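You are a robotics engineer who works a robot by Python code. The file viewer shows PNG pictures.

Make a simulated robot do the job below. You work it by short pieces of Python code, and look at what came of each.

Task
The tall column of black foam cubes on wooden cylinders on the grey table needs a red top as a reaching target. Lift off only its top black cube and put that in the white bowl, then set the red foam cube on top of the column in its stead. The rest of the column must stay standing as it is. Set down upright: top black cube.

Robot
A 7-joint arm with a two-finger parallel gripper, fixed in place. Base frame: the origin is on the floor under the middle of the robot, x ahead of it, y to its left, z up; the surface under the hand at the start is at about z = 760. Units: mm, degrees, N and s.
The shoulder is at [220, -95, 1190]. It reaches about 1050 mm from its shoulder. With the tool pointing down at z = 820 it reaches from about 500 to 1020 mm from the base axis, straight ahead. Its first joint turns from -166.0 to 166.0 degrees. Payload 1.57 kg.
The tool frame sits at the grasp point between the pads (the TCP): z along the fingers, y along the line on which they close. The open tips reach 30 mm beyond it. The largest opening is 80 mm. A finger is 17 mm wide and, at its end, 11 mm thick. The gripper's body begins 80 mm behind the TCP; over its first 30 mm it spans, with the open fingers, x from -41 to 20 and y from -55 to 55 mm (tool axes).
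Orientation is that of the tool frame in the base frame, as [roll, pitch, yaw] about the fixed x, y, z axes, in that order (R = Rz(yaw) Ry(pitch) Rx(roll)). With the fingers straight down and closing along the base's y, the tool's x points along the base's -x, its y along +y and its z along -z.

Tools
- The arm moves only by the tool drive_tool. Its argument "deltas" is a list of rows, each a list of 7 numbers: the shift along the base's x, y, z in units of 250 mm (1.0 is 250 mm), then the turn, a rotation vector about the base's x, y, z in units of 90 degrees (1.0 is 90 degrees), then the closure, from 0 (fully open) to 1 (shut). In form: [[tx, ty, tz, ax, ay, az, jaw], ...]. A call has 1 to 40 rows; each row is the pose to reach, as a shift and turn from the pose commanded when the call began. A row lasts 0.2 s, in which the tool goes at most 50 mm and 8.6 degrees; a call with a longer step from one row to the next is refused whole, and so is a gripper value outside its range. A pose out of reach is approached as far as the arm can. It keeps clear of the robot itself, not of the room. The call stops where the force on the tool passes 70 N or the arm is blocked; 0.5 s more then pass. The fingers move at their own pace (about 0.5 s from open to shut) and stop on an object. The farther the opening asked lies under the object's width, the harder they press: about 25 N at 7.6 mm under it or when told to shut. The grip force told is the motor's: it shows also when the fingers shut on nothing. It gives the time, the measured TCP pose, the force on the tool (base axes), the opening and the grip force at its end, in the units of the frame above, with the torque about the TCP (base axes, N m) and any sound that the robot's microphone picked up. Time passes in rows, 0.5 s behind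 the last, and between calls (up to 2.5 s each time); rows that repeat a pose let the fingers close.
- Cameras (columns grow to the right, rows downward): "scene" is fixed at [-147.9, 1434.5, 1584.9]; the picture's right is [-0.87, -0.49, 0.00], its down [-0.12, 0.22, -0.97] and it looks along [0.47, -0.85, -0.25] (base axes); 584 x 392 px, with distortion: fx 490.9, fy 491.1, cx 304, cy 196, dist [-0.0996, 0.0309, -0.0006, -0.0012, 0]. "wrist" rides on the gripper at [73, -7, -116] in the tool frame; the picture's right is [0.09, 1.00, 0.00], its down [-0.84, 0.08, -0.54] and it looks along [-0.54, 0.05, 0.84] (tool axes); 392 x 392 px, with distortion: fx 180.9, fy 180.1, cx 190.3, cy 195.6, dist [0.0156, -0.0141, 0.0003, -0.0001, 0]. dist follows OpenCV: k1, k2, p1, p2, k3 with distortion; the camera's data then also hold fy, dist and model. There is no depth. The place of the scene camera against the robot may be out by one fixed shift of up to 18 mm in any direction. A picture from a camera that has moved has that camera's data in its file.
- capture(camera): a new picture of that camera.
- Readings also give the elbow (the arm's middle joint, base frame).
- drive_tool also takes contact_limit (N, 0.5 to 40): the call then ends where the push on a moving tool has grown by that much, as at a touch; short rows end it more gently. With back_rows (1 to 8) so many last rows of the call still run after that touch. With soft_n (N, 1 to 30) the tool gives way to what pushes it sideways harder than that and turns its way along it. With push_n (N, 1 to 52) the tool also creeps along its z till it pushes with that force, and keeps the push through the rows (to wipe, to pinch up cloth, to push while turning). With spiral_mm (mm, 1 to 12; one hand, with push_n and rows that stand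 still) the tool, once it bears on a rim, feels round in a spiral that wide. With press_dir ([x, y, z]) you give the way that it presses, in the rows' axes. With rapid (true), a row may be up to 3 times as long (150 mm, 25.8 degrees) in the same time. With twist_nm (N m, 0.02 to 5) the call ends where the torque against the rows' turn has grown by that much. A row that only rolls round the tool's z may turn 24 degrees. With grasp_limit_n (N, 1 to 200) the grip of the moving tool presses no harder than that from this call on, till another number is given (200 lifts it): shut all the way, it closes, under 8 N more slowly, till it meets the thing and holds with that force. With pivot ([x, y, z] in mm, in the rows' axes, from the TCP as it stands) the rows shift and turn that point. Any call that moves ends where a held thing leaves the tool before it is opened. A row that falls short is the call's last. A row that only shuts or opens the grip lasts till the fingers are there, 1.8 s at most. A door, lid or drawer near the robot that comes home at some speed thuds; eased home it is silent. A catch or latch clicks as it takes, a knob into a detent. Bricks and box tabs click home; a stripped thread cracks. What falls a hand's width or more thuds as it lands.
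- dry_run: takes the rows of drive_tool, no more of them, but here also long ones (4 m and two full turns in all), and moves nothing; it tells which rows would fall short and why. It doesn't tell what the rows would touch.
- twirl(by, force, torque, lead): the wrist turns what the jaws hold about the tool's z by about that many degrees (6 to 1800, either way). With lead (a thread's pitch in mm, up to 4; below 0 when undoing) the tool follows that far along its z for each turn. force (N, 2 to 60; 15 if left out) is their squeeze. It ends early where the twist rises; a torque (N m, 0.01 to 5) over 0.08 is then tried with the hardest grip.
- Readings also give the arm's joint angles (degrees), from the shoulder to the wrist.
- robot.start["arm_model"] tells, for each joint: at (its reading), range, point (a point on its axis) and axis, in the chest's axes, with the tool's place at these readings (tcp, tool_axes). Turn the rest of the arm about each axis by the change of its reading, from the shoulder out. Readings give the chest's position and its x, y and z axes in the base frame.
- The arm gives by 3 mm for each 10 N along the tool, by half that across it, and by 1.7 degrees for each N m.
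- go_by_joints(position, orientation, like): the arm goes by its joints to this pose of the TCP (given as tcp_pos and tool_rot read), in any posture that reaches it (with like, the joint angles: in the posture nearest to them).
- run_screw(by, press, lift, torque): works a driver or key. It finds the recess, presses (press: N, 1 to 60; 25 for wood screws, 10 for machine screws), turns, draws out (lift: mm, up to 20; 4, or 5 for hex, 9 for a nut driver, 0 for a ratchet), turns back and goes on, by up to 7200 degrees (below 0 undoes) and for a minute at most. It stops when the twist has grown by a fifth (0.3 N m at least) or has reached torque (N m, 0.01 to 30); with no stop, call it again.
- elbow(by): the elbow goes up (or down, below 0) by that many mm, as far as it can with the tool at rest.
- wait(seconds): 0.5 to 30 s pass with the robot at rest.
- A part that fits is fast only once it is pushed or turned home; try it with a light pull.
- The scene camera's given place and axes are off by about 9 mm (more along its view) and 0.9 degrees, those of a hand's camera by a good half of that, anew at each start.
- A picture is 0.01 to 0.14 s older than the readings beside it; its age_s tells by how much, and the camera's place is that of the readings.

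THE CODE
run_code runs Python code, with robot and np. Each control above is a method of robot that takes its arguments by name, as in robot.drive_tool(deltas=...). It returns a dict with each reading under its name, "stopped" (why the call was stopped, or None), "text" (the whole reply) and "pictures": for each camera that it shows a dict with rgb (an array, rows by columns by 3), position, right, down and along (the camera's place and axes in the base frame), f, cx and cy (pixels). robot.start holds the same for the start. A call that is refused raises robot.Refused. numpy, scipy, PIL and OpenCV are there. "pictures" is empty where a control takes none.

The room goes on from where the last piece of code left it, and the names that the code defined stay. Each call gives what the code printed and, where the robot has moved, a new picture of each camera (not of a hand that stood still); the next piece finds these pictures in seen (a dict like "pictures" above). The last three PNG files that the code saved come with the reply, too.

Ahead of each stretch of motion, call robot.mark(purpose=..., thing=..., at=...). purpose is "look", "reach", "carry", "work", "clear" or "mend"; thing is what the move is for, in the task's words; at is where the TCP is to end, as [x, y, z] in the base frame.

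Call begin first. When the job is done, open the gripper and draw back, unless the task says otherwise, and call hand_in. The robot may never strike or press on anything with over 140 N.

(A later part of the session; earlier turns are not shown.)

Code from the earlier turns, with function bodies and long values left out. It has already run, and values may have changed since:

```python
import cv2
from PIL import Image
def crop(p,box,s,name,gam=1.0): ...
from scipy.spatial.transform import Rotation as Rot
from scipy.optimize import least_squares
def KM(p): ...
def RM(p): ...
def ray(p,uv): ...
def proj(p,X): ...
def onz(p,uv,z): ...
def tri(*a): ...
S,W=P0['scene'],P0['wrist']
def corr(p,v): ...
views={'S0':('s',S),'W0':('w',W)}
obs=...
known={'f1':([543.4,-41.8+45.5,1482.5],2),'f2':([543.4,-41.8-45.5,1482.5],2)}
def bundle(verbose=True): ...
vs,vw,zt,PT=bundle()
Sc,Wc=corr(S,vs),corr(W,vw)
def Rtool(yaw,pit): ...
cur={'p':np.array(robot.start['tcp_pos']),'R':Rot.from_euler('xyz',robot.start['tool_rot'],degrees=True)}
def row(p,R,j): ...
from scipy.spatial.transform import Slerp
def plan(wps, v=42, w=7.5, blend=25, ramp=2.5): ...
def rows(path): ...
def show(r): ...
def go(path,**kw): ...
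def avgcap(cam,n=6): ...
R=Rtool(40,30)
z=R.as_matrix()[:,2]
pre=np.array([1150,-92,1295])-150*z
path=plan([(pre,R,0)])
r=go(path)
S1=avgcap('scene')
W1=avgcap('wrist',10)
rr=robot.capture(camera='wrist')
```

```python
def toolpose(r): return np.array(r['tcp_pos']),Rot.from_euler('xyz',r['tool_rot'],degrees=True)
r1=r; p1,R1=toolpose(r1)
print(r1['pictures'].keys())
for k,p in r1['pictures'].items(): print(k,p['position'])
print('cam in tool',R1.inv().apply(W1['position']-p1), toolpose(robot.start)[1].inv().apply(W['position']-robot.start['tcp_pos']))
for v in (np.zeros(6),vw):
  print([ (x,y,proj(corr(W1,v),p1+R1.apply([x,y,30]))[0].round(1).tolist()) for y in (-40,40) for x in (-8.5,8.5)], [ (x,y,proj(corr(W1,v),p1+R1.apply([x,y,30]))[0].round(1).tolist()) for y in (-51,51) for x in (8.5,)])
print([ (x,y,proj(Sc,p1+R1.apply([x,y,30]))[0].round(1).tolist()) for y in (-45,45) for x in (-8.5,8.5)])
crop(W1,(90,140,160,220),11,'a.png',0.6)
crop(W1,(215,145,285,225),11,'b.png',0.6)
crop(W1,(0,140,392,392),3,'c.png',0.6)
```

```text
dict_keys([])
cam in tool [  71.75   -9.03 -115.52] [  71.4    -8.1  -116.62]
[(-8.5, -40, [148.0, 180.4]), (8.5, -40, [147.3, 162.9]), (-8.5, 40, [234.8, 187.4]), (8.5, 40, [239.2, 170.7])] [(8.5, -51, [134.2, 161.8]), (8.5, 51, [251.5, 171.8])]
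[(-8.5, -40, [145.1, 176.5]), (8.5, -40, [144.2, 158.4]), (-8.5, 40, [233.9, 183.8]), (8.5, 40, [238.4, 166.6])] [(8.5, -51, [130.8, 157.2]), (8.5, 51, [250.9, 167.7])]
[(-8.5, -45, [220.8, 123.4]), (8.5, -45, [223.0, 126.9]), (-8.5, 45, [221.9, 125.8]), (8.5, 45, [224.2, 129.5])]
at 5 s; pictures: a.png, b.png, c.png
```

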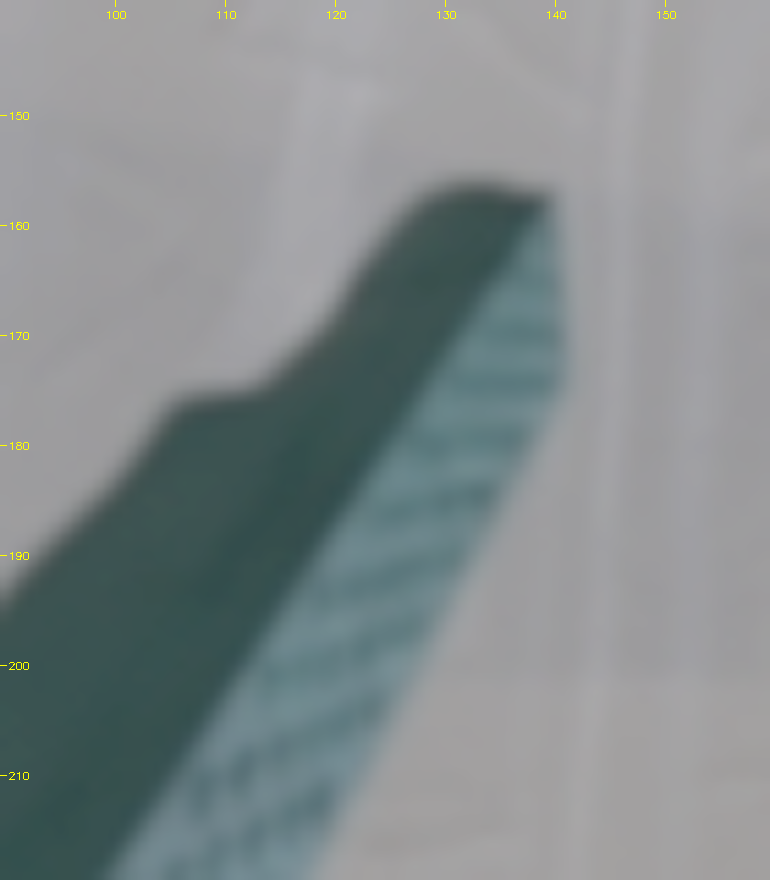

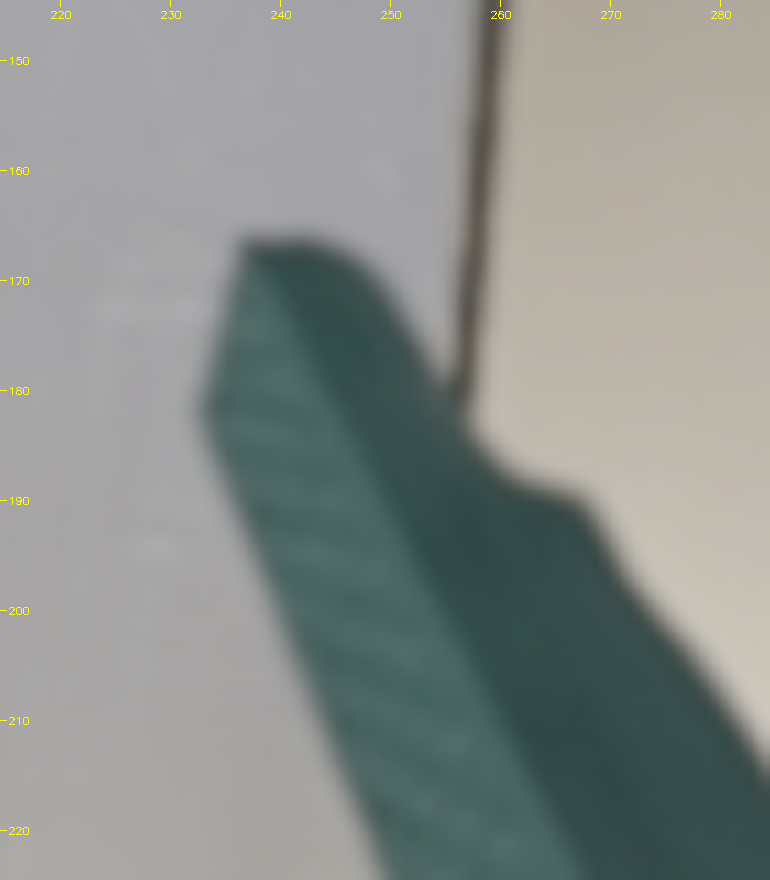

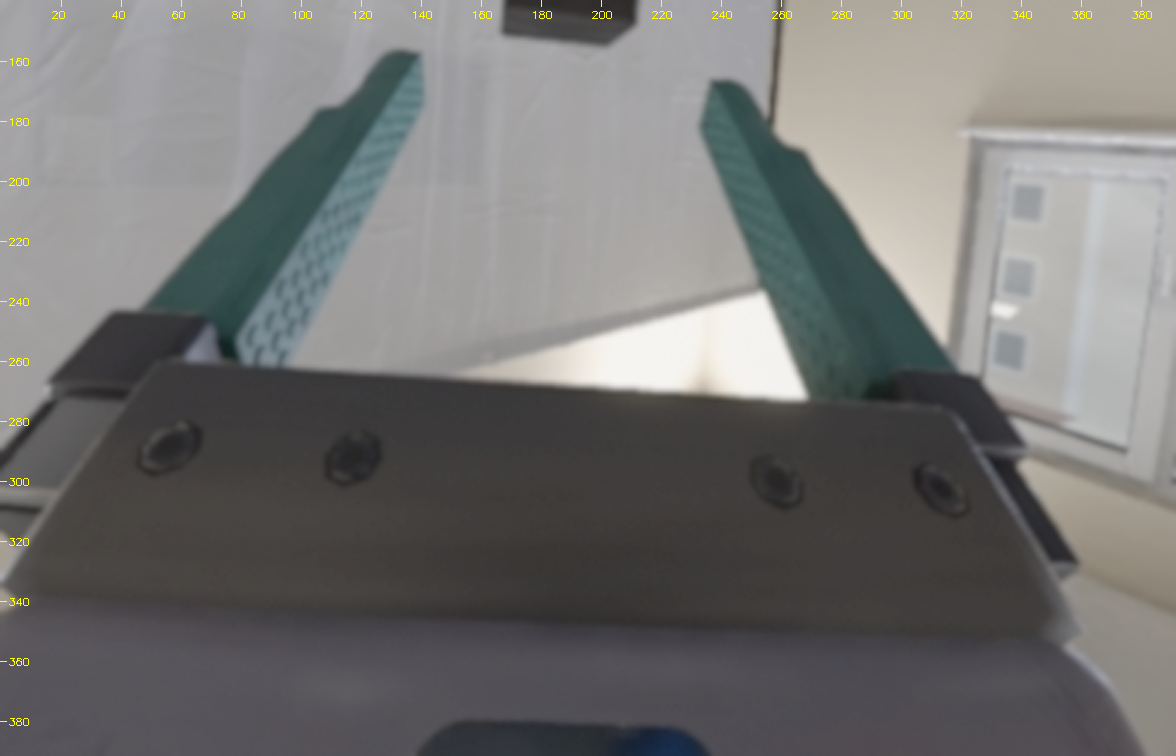

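```python
views['W1']=('w',W1)
obs['tB3']={'W0':(131.2,259.3),'W1':(235.5,59.7)}
obs['f3']={'S0':(223.9,127.6)};known['f3']=((p1+R1.apply([0,45,30])+np.array([1,0,0])).tolist(),1.5)
obs['gb']={'S0':(93.3,266.5),'W1':(172.8,28.5)} if False else obs.pop('gb',None)
obs.pop('gb')
# nominal camera in tool frame
R0=toolpose(robot.start)[1]
Wt=dict(W);Wt['position']=np.array([72.6,-7.4,-116.]);
Rm=(RM(W)@R0.as_matrix()+RM(W1)@R1.as_matrix())/2;Rm=Rot.from_matrix(Rm).as_matrix();Wt['right'],Wt['down'],Wt['along']=Rm
tips=[((8.5,-1),(140,156.5)),((-8.5,-1),(141.3,174)),((8.5,1),(236.3,165.5)),((-8.5,1),(232.3,182))]
# cube obs: local coords (a along heading, b left, k levels below top), view, uv, sigma
cobs=[((-1,-1,0),'W1',(167.3,142.2),.7),((-1,1,0),'W1',(211.9,146.8),.7),((1,-1,0),'W1',(166.3,151.2),.7),((1,1,0),'W1',(202.3,155.2),.7),
((-1,-1,1),'W1',(171.4,94.6),.7),((-1,1,1),'W1',(215.3,101.2),.7),((-1,-1,2),'W1',(174.6,45.6),1.),((-1,1,2),'W1',(219.1,52.3),1.),
((1,1,0),'S0',(189.5,138.3),.5),((-1,-1,0),'S0',(204.5,136.1),.5),((1,1,1),'S0',(190.3,153.2),.5),((-1,1,1),'S0',(205.3,152.4),.5),
((1,1,5),'S0',(193.5,211),.7),((-1,1,5),'S0',(207.8,210.5),.7),((-1,1,5),'W0',(169.7,237.3),.8)]
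def cubept(c,l):
    x,y,ztop,yaw,wd,h=c;a=np.radians(yaw)
    return np.array([x,y,ztop-l[2]*h])+wd/2*(l[0]*np.array([np.cos(a),np.sin(a),0])+l[1]*np.array([-np.sin(a),np.cos(a),0]))
def bundle2():
    names=list(obs);wk=[k for k in views if views[k][0]=='w']
    X0=[known[n][0] if n in known else tri(*[(views[v][1],uv) for v,uv in obs[n].items()])[0] for n in names]
    nw=len(wk)
    def unpack(x):
        vs,vw,zt,c,fo=x[:6],x[6:12],x[12],x[13:19],x[19:21];e=x[21:21+6*nw].reshape(-1,6);X=x[21+6*nw:].reshape(-1,3)
        C={k:corr(p,vs if t=='s' else vw+e[wk.index(k)]) for k,(t,p) in views.items()}
        return vs,vw,zt,c,fo,e,X,C
    def res(x):
        vs,vw,zt,c,fo,e,X,C=unpack(x)
        r=list(vs/[9,9,12,.7,.7,.7])+list(vw/[3,3,4,.35,.35,.35])+[(zt-760)/6]+list((e/[.7,.7,.7,.1,.1,.1]).ravel())+[(fo[0]-40)/.7,(fo[1]-30)/1.,(c[4]-c[5])/3]
        for n,Xi in zip(names,X):
            for v,uv in obs[n].items(): r+=list((proj(C[v],Xi)[0]-uv)/0.5)
            if n in known: r+=list((Xi-known[n][0])/known[n][1])
            if n[0]=='t': r.append((Xi[2]-zt)/0.7)
        Ct=corr(Wt,vw)
        for (a,b),uv in tips: r+=list((proj(Ct,[a,b*fo[0],fo[1]])[0]-uv)/0.8)
        for l,v,uv,s in cobs: r+=list((proj(C[v],cubept(c,l))[0]-uv)/s)
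        return np.array(r)
    s=least_squares(res,np.r_[np.zeros(12),760,1150,-92,1319,40,60,60,40,30,np.zeros(6*nw),np.ravel(X0)],x_scale='jac')
    vs,vw,zt,c,fo,e,X,C=unpack(s.x); sd=np.sqrt(np.diag(np.linalg.inv(s.jac.T@s.jac)))
    print('cost',s.cost,'vs',vs,'vw',vw,'zt',zt,sd[12],'fo',fo);print('cube',c,sd[13:19])
    for n,Xi in zip(names,X): print(n,Xi.round(1),{v:(proj(C[v],Xi)[0]-uv).round(1).tolist() for v,uv in obs[n].items()})
    for l,v,uv,s_ in cobs: print(l,v,(proj(C[v],cubept(c,l))[0]-uv).round(1))
    for (a,b),uv in tips: print('tip',(proj(corr(Wt,vw),[a,b*fo[0],fo[1]])[0]-uv))
    return vs,vw,zt,c,dict(zip(names,X)),C
vs,vw,zt,cube,PT,C=bundle2()
```

```text
cost 5876.543970681446 vs [ 95.35 -37.03  96.31   0.83   1.49   3.97] vw [-21.76  30.43 -10.79  -7.23  -9.58   8.11] zt 880.2667293256945 2.843599386457159 fo [44.57 29.44]
cube [1143.91 -105.59 1292.35   48.58   62.24   64.12] [1.63 1.71 1.2  0.72 0.79 0.47]
red [494.6 -67.8 906.2] {'S0': [1.8, 0.1], 'W0': [0.3, 1.7]}
blue [ 623.  -174.8  910.1] {'S0': [-2.1, -0.4], 'W0': [-0.3, -2.0]}
bowl [570.5 193.2 917.7] {'S0': [3.4, 1.1], 'W0': [0.8, 4.7]}
tA1 [748.1  24.4 878.2] {'S0': [1.1, -3.7], 'W0': [2.3, 0.6]}
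tC1 [1134.6  444.7  879.2] {'S0': [0.7, -1.2], 'W0': [1.8, 1.1]}
tC2 [1114.4  581.1  879.9] {'S0': [0.3, -0.3], 'W0': [0.8, 0.7]}
tC3 [1228.   593.4  880. ] {'S0': [-0.1, -0.5], 'W0': [0.3, -0.3]}
tC4 [1246.2  460.6  879.6] {'S0': [0.2, -1.1], 'W0': [1.0, -0.0]}
tB4 [1285.1   58.4  880.3] {'S0': [-0.7, -0.5], 'W0': [-0.4, -1.2]}
label [939.4  80.5 976.3] {'S0': [-0.5, -0.4], 'W0': [-0.2, -0.8]}
f1 [ 541.3    2.2 1486.2] {'S0': [-0.5, 0.7]}
f2 [ 545.8  -86.4 1486.7] {'S0': [0.4, 0.8]}
tB3 [1254.1   72.2  886.2] {'W0': [26.3, -2.1], 'W1': [-9.6, -10.7]}
f3 [1036.2 -126.6 1348.6] {'S0': [-1.6, -2.9]}
(-1, -1, 0) W1 [-3.9 -7.2]
(-1, 1, 0) W1 [-4.  -0.9]
(1, -1, 0) W1 [0.4 0.1]
(1, 1, 0) W1 [-0.1  4.7]
(-1, -1, 1) W1 [ 3.1 -1.9]
(-1, 1, 1) W1 [2.2 2.4]
(-1, -1, 2) W1 [10.3  7.4]
(-1, 1, 2) W1 [ 7.5 11.5]
(1, 1, 0) S0 [ 0.3 -0.6]
(-1, -1, 0) S0 [-0.  -0.8]
(1, 1, 1) S0 [-0.6  1. ]
(-1, 1, 1) S0 [0.7 1.8]
(1, 1, 5) S0 [-3.7  6.8]
(-1, 1, 5) S0 [-2.3  6.7]
(-1, 1, 5) W0 [-43.8   3.3]
tip [ 4.58 -5.79]
tip [-0.1  -6.16]
tip [-3.82  9.61]
tip [-6.02  7.81]
at 5 s; pictures: none, as the robot has not moved
```

```python
obs.pop('tB3');print(proj(corr(W1,np.zeros(6)),[1478.6,449,757.6]))
obs['tC2']['W1']=(235.5,59.7)
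vs,vw,zt,cube,PT,C=bundle2()
```

```text
[[236.43  60.74]]
cost 16.217847293948104 vs [ 7.   -0.91 -4.95  0.3  -0.77 -0.43] vw [ 2.16  4.86  4.18  0.09 -0.15  0.09] zt 757.0574240739193 3.299617449106713 fo [40.79 29.98]
cube [1150.73  -91.88 1316.48   35.1    57.5    59.85] [1.71 1.63 1.02 0.78 0.75 0.45]
red [ 568.6 -124.3  820.2] {'S0': [-0.1, -0.0], 'W0': [-0.0, -0.1]}
blue [ 698.4 -273.9  822. ] {'S0': [0.0, 0.0], 'W0': [0.0, 0.0]}
bowl [698.  128.1 827. ] {'S0': [-0.0, -0.0], 'W0': [-0.0, -0.0]}
tA1 [ 901.2 -103.1  757. ] {'S0': [0.5, 0.1], 'W0': [0.3, 0.7]}
tC1 [1485.8  289.9  756.9] {'S0': [0.3, -0.1], 'W0': [0.5, 0.6]}
tC2 [1483.3  453.2  757. ] {'S0': [0.0, -0.0], 'W0': [0.0, -0.0], 'W1': [-0.0, 0.0]}
tC3 [1646.5  449.7  757.1] {'S0': [-0.2, -0.1], 'W0': [-0.3, -0.6]}
tC4 [1647.6  287.6  757. ] {'S0': [-0.1, -0.2], 'W0': [-0.0, -0.3]}
tB4 [1644.2 -208.7  757.2] {'S0': [-0.2, 0.4], 'W0': [-0.3, -0.1]}
label [1126.3  -66.3  896.6] {'S0': [0.2, 0.1], 'W0': [0.1, 0.2]}
f1 [ 543.3    3.6 1483. ] {'S0': [-0.0, 0.1]}
f2 [ 543.8  -87.1 1482.6] {'S0': [0.1, 0.0]}
f3 [1039.8 -124.7 1355.8] {'S0': [-0.0, 0.2]}
(-1, -1, 0) W1 [0.1 0.3]
(-1, 1, 0) W1 [-0.4  0.6]
(1, -1, 0) W1 [ 0.7 -0.2]
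(1, 1, 0) W1 [ 0.3 -0.4]
(-1, -1, 1) W1 [-0.6 -0.4]
(-1, 1, 1) W1 [ 0.1 -0.3]
(-1, -1, 2) W1 [-0.2 -0.8]
(-1, 1, 2) W1 [0.3 1. ]
(1, 1, 0) S0 [-0.2 -0.1]
(-1, -1, 0) S0 [ 0.5 -0.2]
(1, 1, 1) S0 [-0.1 -0.1]
(-1, 1, 1) S0 [-0.6  0.3]
(1, 1, 5) S0 [ 0.3 -0.4]
(-1, 1, 5) S0 [ 0.  -0.4]
(-1, 1, 5) W0 [-0.2 -0.5]
tip [ 0.32 -0.04]
tip [0.08 0.7 ]
tip [-0.04 -0.56]
tip [-0.38  0.23]
at 5 s; pictures: none, as the robot has not moved
```

```python
def tool_from_cam(Cc):
    Ct=corr(Wt,vw); Rm=RM(Cc).T@RM(Ct); R=Rot.from_matrix(Rm); return Cc['position']-R.apply(Ct['position']),R
pt,Rt=tool_from_cam(C['W1']);print(pt,Rt.as_euler('xyz',degrees=True),cur['p']-pt)
for pit in (30,32,35,38):
    R=Rtool(35,pit); z=R.as_matrix()[:,2]
    g=np.array([cube[0],cube[1],cube[2]-24])-8*z
    print(pit,robot.dry_run(deltas=[row(g,R,0),row(g+[0,0,25],R,0)])['text'])
pit=32
for yaw in (20,35,50,65,80):
    R=Rtool(yaw,pit); z=R.as_matrix()[:,2]
    g=np.array([698,128,810])-8*z
    print('bowl',yaw,robot.dry_run(deltas=[row(g+[0,0,120],R,0),row(g,R,0)])['text'])
for yaw in (73,):
    R=Rtool(yaw,pit); z=R.as_matrix()[:,2]
    g=np.array([568,-124,795])-8*z
    print('red',yaw,robot.dry_run(deltas=[row([698,128,930],Rtool(55,32),0),row(g+[0,0,120],R,0),row(g,R,0)])['text'])
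# robot platform corners
for uv in [(361,277),(428,289)]:
    print(ray(C['S0'],uv))
print(tri((C['S0'],(361,277)),(C['W0'],(287,22))))
```

```text
[1049.51 -176.48 1370.82] [ 179.81   60.02 -140.06] [ 0.98  0.98 -0.82]
30 every row is in reach
32 every row is in reach
35 every row is in reach
38 would fall short: row 2 (row 2: the arm is stretched; short by 13.0 mm and 0.0 degrees; no clear posture reaches the last pose from here; it does with the tool turned by [1.0, -25.0, -17.0] degrees about the base axes)
bowl 20 every row is in reach
bowl 35 every row is in reach
bowl 50 every row is in reach
bowl 65 every row is in reach
bowl 80 every row is in reach
red 73 every row is in reach
(array([-156.23, 1435.09, 1587.02]), array([ 0.33, -0.85, -0.41]))
(array([-156.23, 1435.09, 1587.02]), array([ 0.2 , -0.89, -0.42]))
(array([326.4, 190.4, 991.2]), [np.float64(2.7), np.float64(2.7)])
at 5 s; pictures: scene, wrist
```

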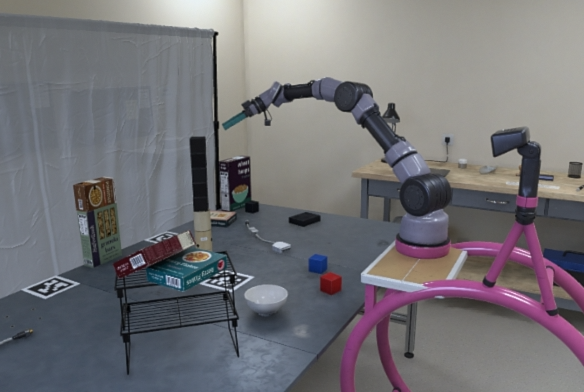

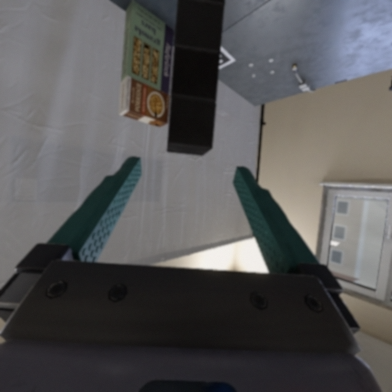

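```python
Rg=Rtool(35.1,30); zg=Rg.as_matrix()[:,2]
g=np.array([cube[0],cube[1],cube[2]-24])-8*zg+np.array([.7,.7,-.5])
path=plan([(g-85*zg,Rg,0,25),(g,Rg,0,16)],ramp=2)
print(len(path))
robot.mark(purpose='reach',thing='top black cube',at=g.round(1).tolist())
r2=go(path)
S2=avgcap('scene');W2=avgcap('wrist',8)
def overlay(p,pc,segs,box,s,name,gam=0.5):
    crop(p,box,s,name,gam); im=np.array(Image.open(name))
    for a,b in segs:
        uv=proj(pc,np.linspace(a,b,12)); uv=((uv-[box[0],box[1]]+.5)*s).round().astype(np.int32)
        cv2.polylines(im,[uv],False,(255,255,0),1)
    Image.fromarray(im).save(name)
def cubesegs(c,k0=0,k1=1):
    q=[(-1,-1),(1,-1),(1,1),(-1,1)];out=[]
    for i in range(4):
        for k in (k0,k1): out.append((cubept(c,(*q[i],k)),cubept(c,(*q[i-1],k))))
        out.append((cubept(c,(*q[i],k0)),cubept(c,(*q[i],k1))))
    return out
overlay(W2,corr(W2,vw),cubesegs(cube),(70,20,310,290),4,'a.png')
crop(S2,(170,95,270,185),8,'b.png',0.6)
```

```text
11
clock: 7.1
tcp_pos: [1142.5, -94.9, 1296.9]
tool_rot: [179.5, 60.2, -145.2]
ft_force: [-0.7, 0.1, -0.3]
torque: [0.01, 0.01, 0.04]
opening: 80.0
finger_force: 0.1
joint angles: [10.2, 56.0, 5.6, 38.5, 33.2, 55.0, -80.1]
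elbow: [600.7, -159.6, 1402.3]
joints allow a turn about the tool's z of: [260.0, -100.0]
chest position: [221.3, -0.2, 1189.9]
chest axes: [[1.0, 0.0, -0.0012], [0.0, 1.0, 0.0008], [0.0012, -0.0008, 1.0]]
cmd [1145.76  -95.17 1295.98] [-180.    60.  -144.9]
at 7 s; pictures: scene, wrist, a.png, b.png
```

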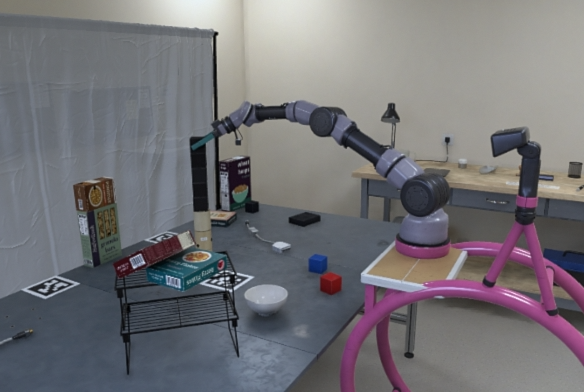

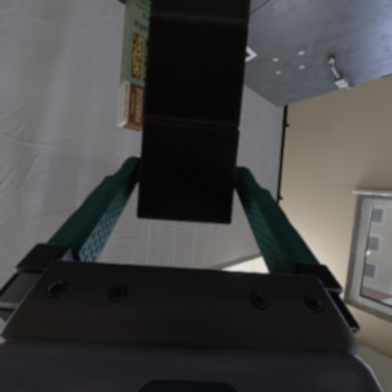

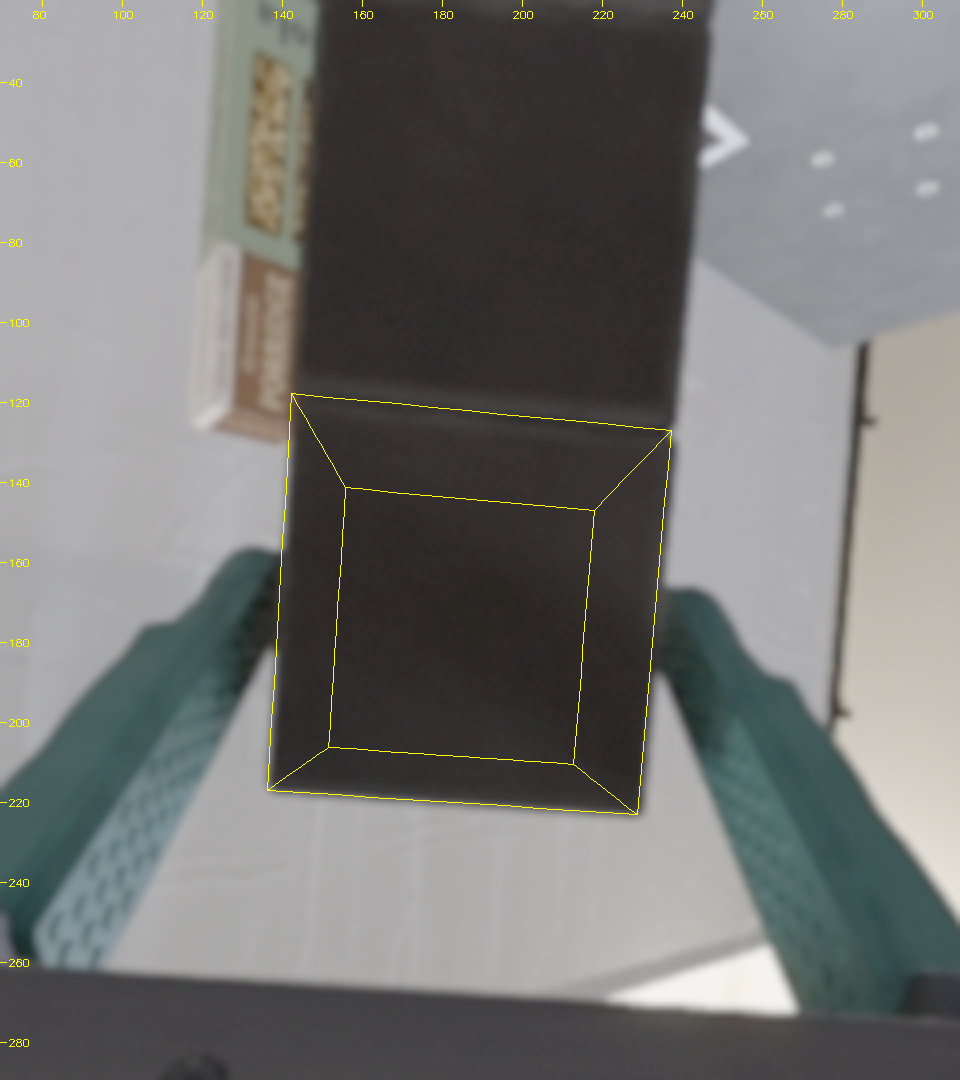

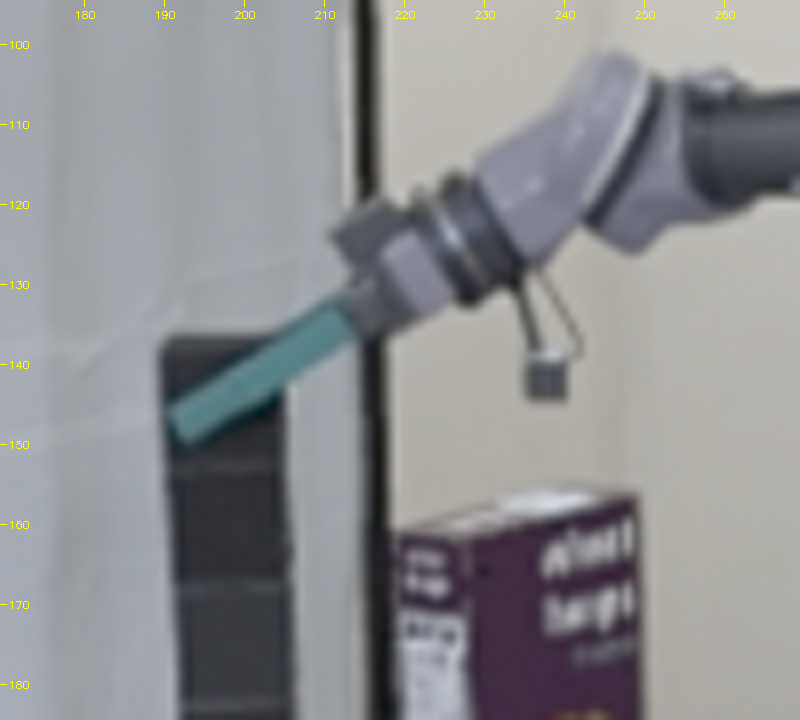

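```python
from scipy.ndimage import map_coordinates
def edgepts(p,a,b,n=12,hw=4,ch=None):
    im=p['rgbf'].mean(2) if ch is None else ch(p['rgbf'])
    a=np.array(a,float);b=np.array(b,float);d=(b-a)/np.linalg.norm(b-a);nn=np.array([-d[1],d[0]]);out=[]
    for q in np.linspace(a,b,n):
        s=np.arange(-hw,hw+.01,.1);pts=q+s[:,None]*nn
        v=map_coordinates(im,[pts[:,1],pts[:,0]],order=3);gd=np.abs(np.gradient(v));w_=np.clip(gd-gd.max()*.4,0,None)
        out.append(q+nn*(w_@s/w_.sum()))
    return np.array(out)
def line(pts):
    c=pts.mean(0);d=np.linalg.svd(pts-c)[2][0];return np.cross([*c,1],[*(c+d),1])
def meet(l,m): x=np.cross(l,m);return x[:2]/x[2]
L=line(np.r_[edgepts(W2,(142,135),(141,150),6),edgepts(W2,(138,198),(137,212),6,3)])
Rr=line(np.r_[edgepts(W2,(238,133),(235,160),6),edgepts(W2,(231.5,200),(230,218),6,3)])
T=line(edgepts(W2,(145,218),(222,224)))
print(meet(L,T),meet(Rr,T))
Ct=corr(Wt,vw)
pt,Rt=tool_from_cam(corr(W2,vw));print(pt,Rt.as_euler('xyz',degrees=True))
print('cube in tool',Rt.inv().apply(cubept(cube,(0,0,.5))-pt))
print('model corners',proj(corr(W2,vw),[cubept(cube,(-1,-1,0)),cubept(cube,(-1,1,0))]))
```

```text
[136.17 217.68] [230.23 223.91]
[1143.44  -94.41 1295.88] [ 179.49   60.32 -145.21]
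cube in tool [ 4.42 -2.18 11.05]
model corners [[136.24 216.95]
 [228.63 223.04]]
at 7 s; pictures: none, as the robot has not moved
```

```python
g2=cur['p']+Rg.apply([0,-1.7,0])
robot.mark(purpose='reach',thing='top black cube',at=g2.round(1).tolist())
r3=go([(g2,Rg,0.1),(g2,Rg,0.2),(g2,Rg,1.0)],grasp_limit_n=7)
S3=avgcap('scene');W3=avgcap('wrist',8)
overlay(W3,corr(W3,vw),cubesegs(cube),(70,20,310,290),4,'a.png')
```

```text
clock: 9.3
tcp_pos: [1143.8, -95.6, 1295.7]
tool_rot: [179.7, 59.9, -145.0]
ft_force: [-0.2, 0.5, 0.6]
mean force: [-0.12, -0.08, 0.23]
torque: [0.0, 0.01, -0.05]
opening: 59.1
finger_force: 7.2
joint angles: [10.0, 56.8, 5.1, 36.9, 32.4, 56.0, -79.5]
elbow: [598.7, -155.5, 1390.2]
joints allow a turn about the tool's z of: [260.0, -100.0]
chest position: [221.3, -0.3, 1189.8]
chest axes: [[1.0, 0.0, -0.0013], [0.0, 1.0, 0.0008], [0.0013, -0.0008, 1.0]]
cmd [1146.73  -96.56 1295.98] [-180.    60.  -144.9]
at 9 s; pictures: scene, wrist, a.png
```

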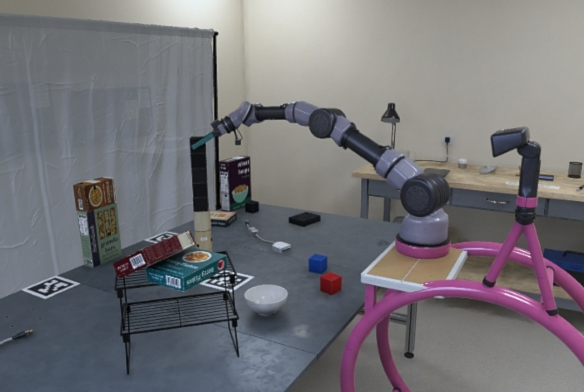

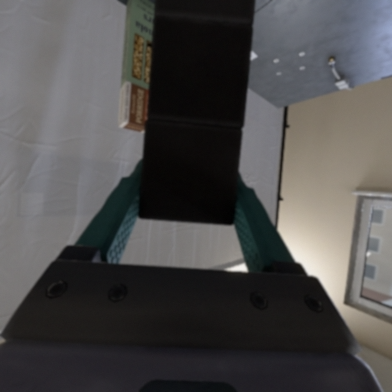

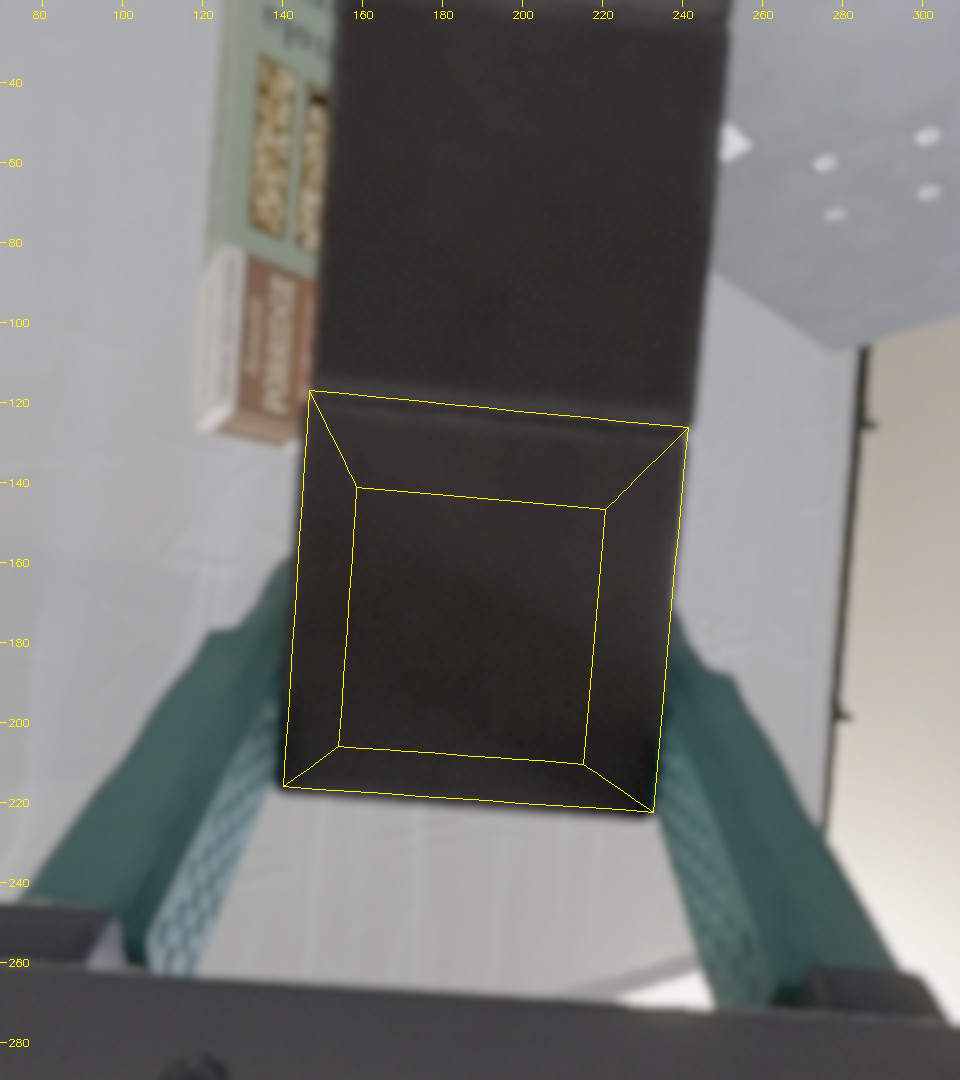

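```python
up=g2+[0,0,25]
robot.mark(purpose='carry',thing='top black cube',at=up.round(1).tolist())
r4=go(plan([(up,Rg,1.0,9)],ramp=1.2) and [(g2+[0,0,d],Rg,1.0) for d in (2,7,14,21,25)])
S4=avgcap('scene');W4=avgcap('wrist',8)
overlay(W4,corr(W4,vw),cubesegs(cube,1,2),(70,0,310,270),4,'a.png')
crop(S4,(170,110,270,260),6,'b.png',0.6)
```

```text
clock: 10.7
tcp_pos: [1144.5, -96.4, 1320.9]
tool_rot: [179.6, 59.9, -145.0]
ft_force: [-0.1, -0.1, -0.3]
torque: [0.02, -0.03, 0.02]
opening: 59.0
finger_force: 6.9
joint angles: [9.4, 57.2, 3.5, 32.2, 30.1, 59.7, -76.8]
elbow: [600.7, -155.6, 1393.1]
joints allow a turn about the tool's z of: [260.0, -100.0]
chest position: [221.3, -0.2, 1189.9]
chest axes: [[1.0, 0.0, -0.0012], [0.0, 1.0, 0.0008], [0.0012, -0.0008, 1.0]]
cmd [1146.73  -96.56 1320.98] [-180.    60.  -144.9]
at 11 s; pictures: scene, wrist, a.png, b.png
```

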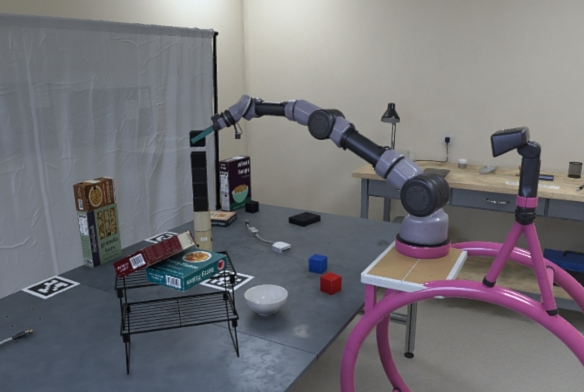

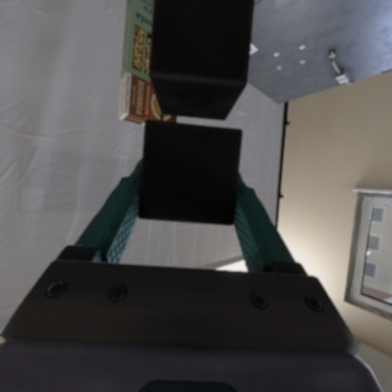

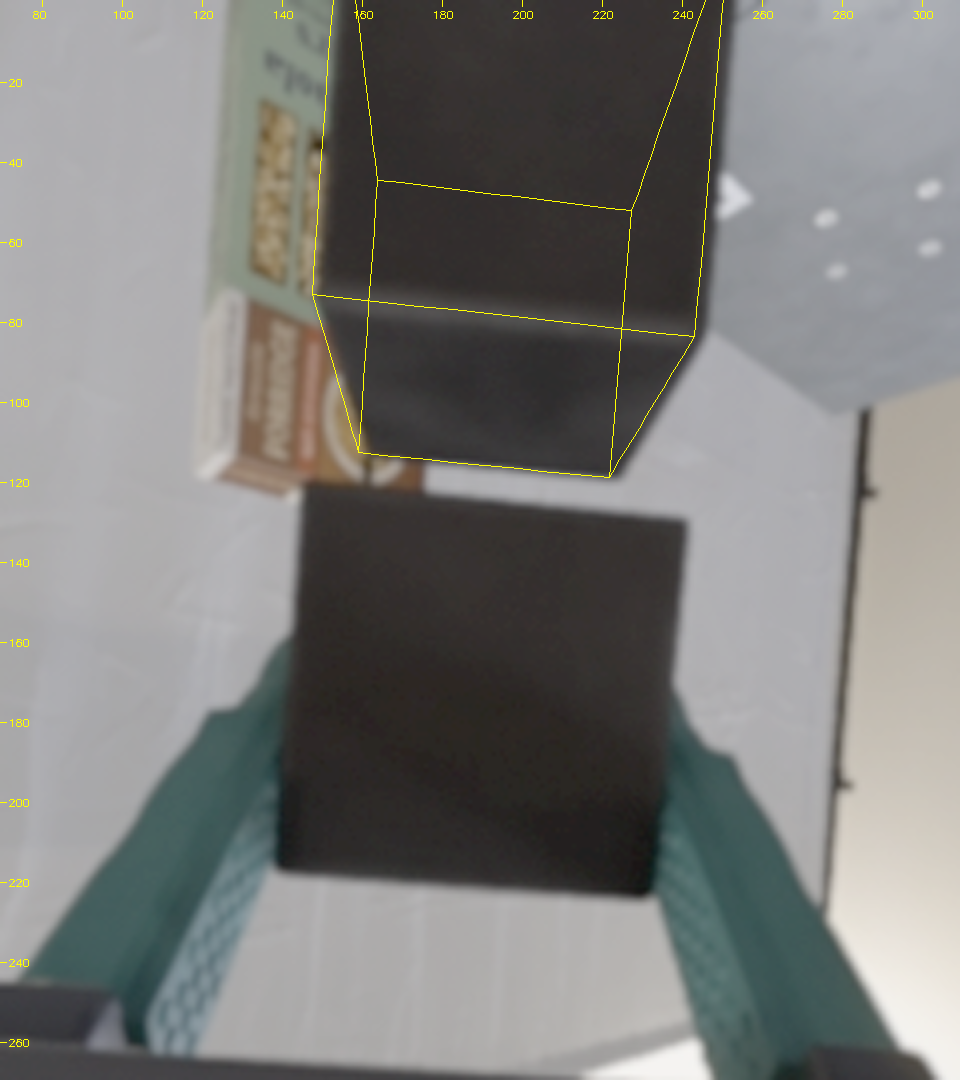

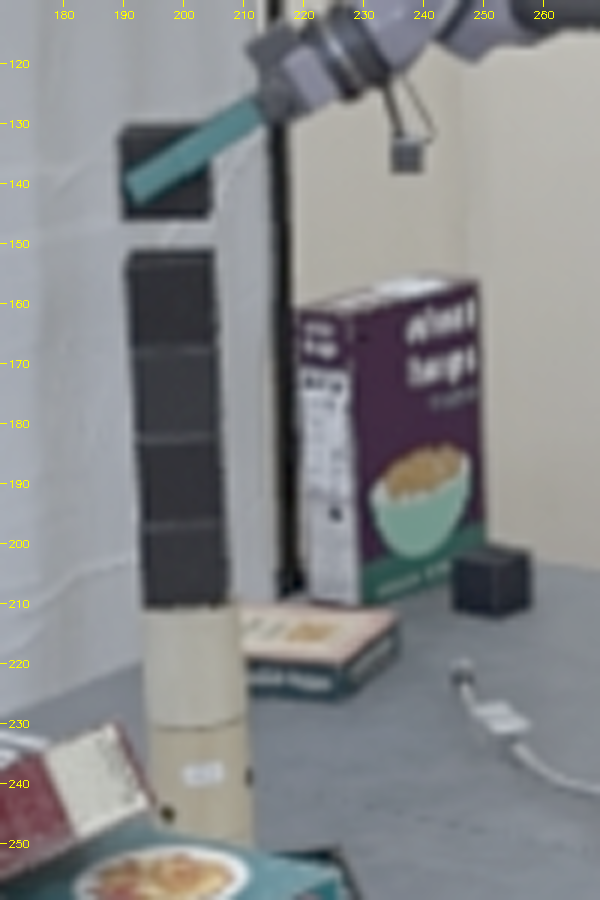

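```python
Rb=Rtool(55,30); hb=np.array([np.cos(np.radians(55)),np.sin(np.radians(55)),0]); hg=np.array([np.cos(np.radians(35.1)),np.sin(np.radians(35.1)),0])
hov=np.array([698.5,128,895])-7.3*hb
path=plan([(up+[-125,-25,5],Rg,1.0,32),(hov+[10,-10,70],Rb,1.0,44),(hov,Rb,1.0,28)],ramp=2.2)
print(len(path),robot.dry_run(deltas=rows(path))['text'])
for a in path[:8]: print(a[0])
robot.mark(purpose='carry',thing='top black cube',at=hov.round(1).tolist())
r5=go(path)
S5=avgcap('scene');W5=avgcap('wrist',8)
def circ(c,r,n=36): 
    P=[np.array(c)+r*np.array([np.cos(t),np.sin(t),0]) for t in np.linspace(0,2*np.pi,n+1)];return list(zip(P[:-1],P[1:]))
overlay(W5,corr(W5,vw),circ(PT['bowl'],80),(40,0,360,240),3,'a.png',0.9)
overlay(S5,corr(S5,vs),circ(PT['bowl'],80),(220,210,370,330),7,'b.png',0.8)
```

```text
22 every row is in reach
[1143.77  -97.15 1321.1 ]
[1130.13  -99.88 1321.64]
[1104.11 -105.08 1322.68]
[1073.06 -111.24 1323.87]
[1042.21 -115.07 1322.15]
[1013.15 -110.1  1309.76]
[ 986.15  -95.11 1285.18]
[ 959.97  -76.11 1255.74]
clock: 17.1
tcp_pos: [694.1, 122.1, 894.5]
tool_rot: [-179.9, 59.8, -124.8]
ft_force: [0.6, 0.2, -0.5]
torque: [0.0, -0.01, -0.03]
opening: 59.0
finger_force: 7.2
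joint angles: [41.8, 83.0, 53.9, 132.3, -1.7, -38.8, -68.7]
elbow: [565.0, -359.7, 1218.5]
joints allow a turn about the tool's z of: [310.0, -310.0]
chest position: [221.0, -0.4, 1189.9]
chest axes: [[1.0, 0.0, -0.001], [0.0, 1.0, 0.001], [0.001, -0.001, 1.0]]
cmd [694.31 122.02 895.  ] [-180.   60. -125.]
at 17 s; pictures: scene, wrist, a.png, b.png
```

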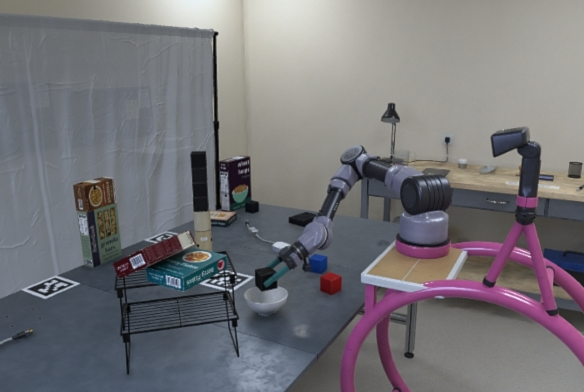

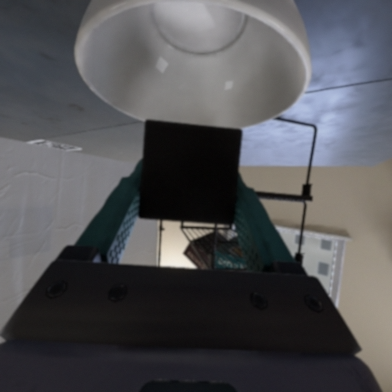

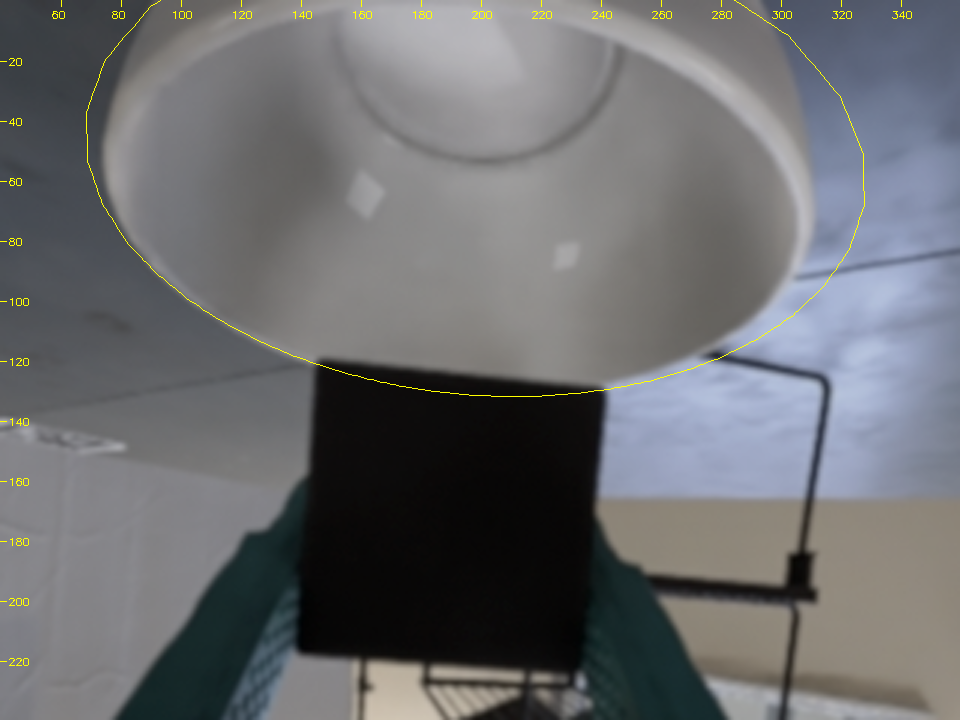

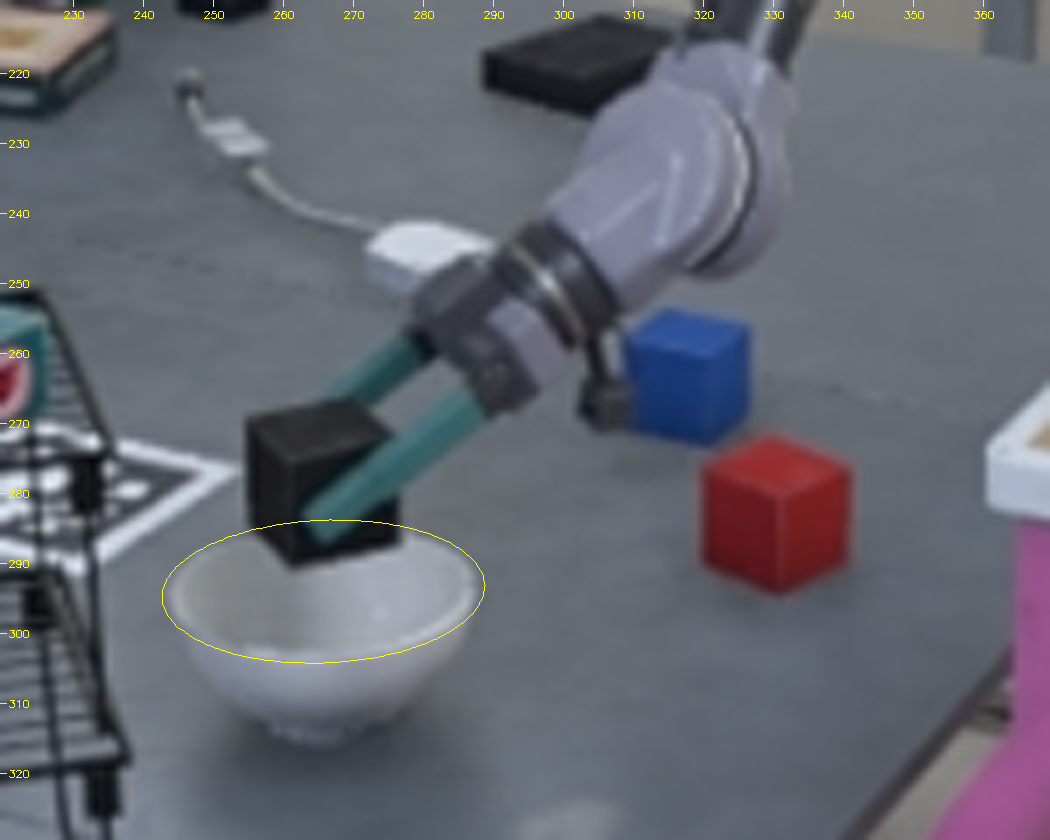

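```python
W5c=corr(W5,vw)
rim={'W5':(W5c,[(73.7,50),(76,67),(83,80),(100,98),(120,111),(140,120),(245,128),(265,122),(285,110.5),(300,96.5),(309,80),(310.7,70)]),
     'S0':(C['S0'],[(243.8,294.5),(287.5,293),(266,283.6),(252,286.3),(281,286)]),
     'W0':(C['W0'],[(206.9,143),(242.7,141),(226,124.1),(223.5,159.8)])}
def cdist(pc,c,r,uvs):
    t=np.linspace(0,2*np.pi,1441);P=proj(pc,np.array(c)+r*np.c_[np.cos(t),np.sin(t),0*t]).astype(np.float32)
    return [cv2.pointPolygonTest(P.reshape(-1,1,2),(float(u),float(v)),True) for u,v in uvs]
def rr_(x):
    o=[]
    for k,(pc,uvs) in rim.items(): o+=list(np.array(cdist(pc,x[:3],x[3],uvs))/(1.0 if k=='W5' else .6))
    o+=list(np.array(cdist(W5c,x[:3]+[0,0,1.5],x[3]-3,[(100,22),(120,11),(140,4.5),(240,13),(260,21),(280,33)]))/1.5)
    return o
s=least_squares(rr_,[698,128,827,77],diff_step=1e-4);print(s.x,np.round(s.fun,1));bowl=s.x
fl=[(150.5,12),(154,28),(165,43),(180,50.5),(200,53.5),(220,50),(236,40),(245,25)]
for zf in (762,767,772,777):
    s=least_squares(lambda x:cdist(W5c,[x[0],x[1],zf],x[2],fl),[698,128,35],diff_step=1e-4);print(zf,s.x,s.cost)
pt,Rt=tool_from_cam(W5c);print(pt,Rt.as_euler('xyz',degrees=True))
# held cube in tool frame from near-face corners
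def near_face(p,uvs,a,h=None,ch=None):
    h=h or a
    def f(x):
        Rl=Rot.from_rotvec(np.radians(x[3:6]))*Rtool(0,30).inv()
        P=x[:3]+Rl.apply([[-a/2,-a/2,-h/2],[-a/2,a/2,-h/2],[-a/2,a/2,h/2],[-a/2,-a/2,h/2]])
        return np.r_[(proj(Ct,P)-uvs).ravel(),x[3:6]/3]
    s=least_squares(f,[4,0,11,0,0,0]);return s.x,s.cost
print(near_face(W5,np.array([(145,118.8),(242,128),(233.5,224),(138.3,217.5)]),59))
```

```text
[701.   127.1  827.5   75.78] [ 1.3  0.3  0.1 -0.6 -0.8 -1.  -1.1 -0.9  0.4  0.9  0.7  0.4  0.9 -1.
 -0.4  0.1 -0.5 -0.7 -1.5 -1.5 -1.1 -0.  -0.4 -0.8  0.1 -0.2 -0.6]
762 [706.24 134.53  37.67] 3.1270194916795444
767 [703.09 129.88  36.26] 3.127023479126252
772 [699.93 125.24  34.85] 3.1270220552384296
777 [696.78 120.6   33.43] 3.127032226171259
[694.66 122.34 894.95] [-179.78   59.87 -124.85]
(array([ 3.97,  0.11, 10.65,  0.03, -0.13, -0.17]), np.float64(0.3352028806063212))
at 17 s; pictures: none, as the robot has not moved
```

```python
def onx(uv,x=8.5):
    o,d=ray(Ct,uv);return o+d*(x-o[0])/d[0]
prof=[onx(uv) for uv in [(128,157),(120,168),(113,174.5),(105.5,175.5),(100,183),(90,194),(70,216),(48,242)]]
for a in prof: print(a)
for a in [onx(uv) for uv in [(248,168),(256,182),(261,187.5),(268,189.5),(275,201),(285,215),(300,238),(317,262)]]: print(a)
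def clear(pit,zc,op):
    R=Rtool(55,pit); cc=np.array([bowl[0],bowl[1],zc]); tcp=cc-R.apply([4,0,10.7])
    m=1e9
    zs=np.linspace(-65,28,60); th=np.interp(zs,[a[2] for a in prof[::-1]],[-a[1]-40.8 for a in prof[::-1]])
    for z_,t_ in zip(zs,th):
        for y_ in np.linspace(op/2,op/2+t_,4):
            P=tcp+R.apply([8.5,y_,z_]); rad=np.linalg.norm(P[:2]-bowl[:2])
            m=min(m,np.hypot(rad-(bowl[3]-2.5),P[2]-bowl[2])-2.5)
    return round(m,1)
for pit in (30,33,35):
    print(pit,[clear(pit,774+29.5+29.5*np.sin(np.radians(pit-30)),op) for op in (59,66,72,80)])
```

```text
[  8.5  -49.91  26.43]
[  8.5 -49.4   4.7]
[  8.5  -50.54  -6.06]
[  8.5  -54.54  -8.31]
[  8.5  -53.93 -18.4 ]
[  8.5  -54.14 -30.96]
[  8.5  -54.47 -50.  ]
[  8.5  -54.2  -65.79]
[ 8.5  49.84 25.46]
[ 8.5  48.89  0.56]
[ 8.5  49.96 -7.21]
[ 8.5  54.14 -9.26]
[  8.5   53.34 -23.24]
[  8.5   53.43 -36.9 ]
[  8.5   52.83 -54.17]
[  8.5   52.98 -67.5 ]
30 [np.float64(1.6), np.float64(0.2), np.float64(-1.0), np.float64(-2.2)]
33 [np.float64(5.7), np.float64(4.3), np.float64(2.9), np.float64(0.9)]
35 [np.float64(8.4), np.float64(6.8), np.float64(5.3), np.float64(3.1)]
at 17 s; pictures: none, as the robot has not moved
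```

```python
Rb2=Rtool(55,33.3); cin=np.array([4,0.1,10.7])
low=np.array([bowl[0]-.3,bowl[1]-.3,774+29.5+10])-Rb2.apply(cin)
robot.mark(purpose='carry',thing='top black cube',at=(low-[0,0,9]).round(1).tolist())
r6=go(plan([(low,Rb2,1.0,18)],ramp=1.6))
r7=go([(low-[0,0,1.2*i],Rb2,1.0) for i in range(1,14)],contact_limit=1.5)
S7=avgcap('scene');W7=avgcap('wrist',6)
crop(W7,(20,60,370,290),3,'a.png',0.7)
crop(S7,(225,250,325,330),10,'b.png',0.8)
```

```text
clock: 18.8
tcp_pos: [695.5, 120.2, 823.1]
tool_rot: [179.9, 56.8, -125.1]
ft_force: [-0.4, -0.2, -0.1]
torque: [0.03, 0.0, -0.01]
opening: 59.0
finger_force: 7.3
joint angles: [39.3, 88.5, 48.5, 126.4, -5.6, -38.1, -69.0]
elbow: [576.3, -348.3, 1175.6]
joints allow a turn about the tool's z of: [310.0, -290.0]
chest position: [221.0, -0.4, 1189.9]
chest axes: [[1.0, 0.0, -0.001], [0.0, 1.0, 0.0009], [0.001, -0.0009, 1.0]]
cmd [696.92 121.22 822.72] [-180.    56.7 -125. ]
clock: 20.9
tcp_pos: [694.8, 121.4, 816.8]
tool_rot: [179.8, 56.9, -125.0]
ft_force: [0.3, 0.2, 0.8]
torque: [-0.01, -0.04, -0.02]
opening: 59.0
finger_force: 6.6
joint angles: [39.3, 89.4, 48.0, 125.9, -6.3, -38.2, -69.0]
elbow: [574.7, -346.1, 1166.6]
joints allow a turn about the tool's z of: [300.0, -290.0]
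chest position: [221.0, -0.3, 1189.9]
chest axes: [[1.0, 0.0, -0.001], [0.0, 1.0, 0.0009], [0.001, -0.0009, 1.0]]
stopped in row 8: the force on the tool changed by as much as was asked; the commanded pose now lies on the row's line, as far along as the tool got
cmd [694.8 121.4 816.8] [ 179.8   56.9 -125. ]
at 21 s; pictures: scene, wrist, a.png, b.png
```

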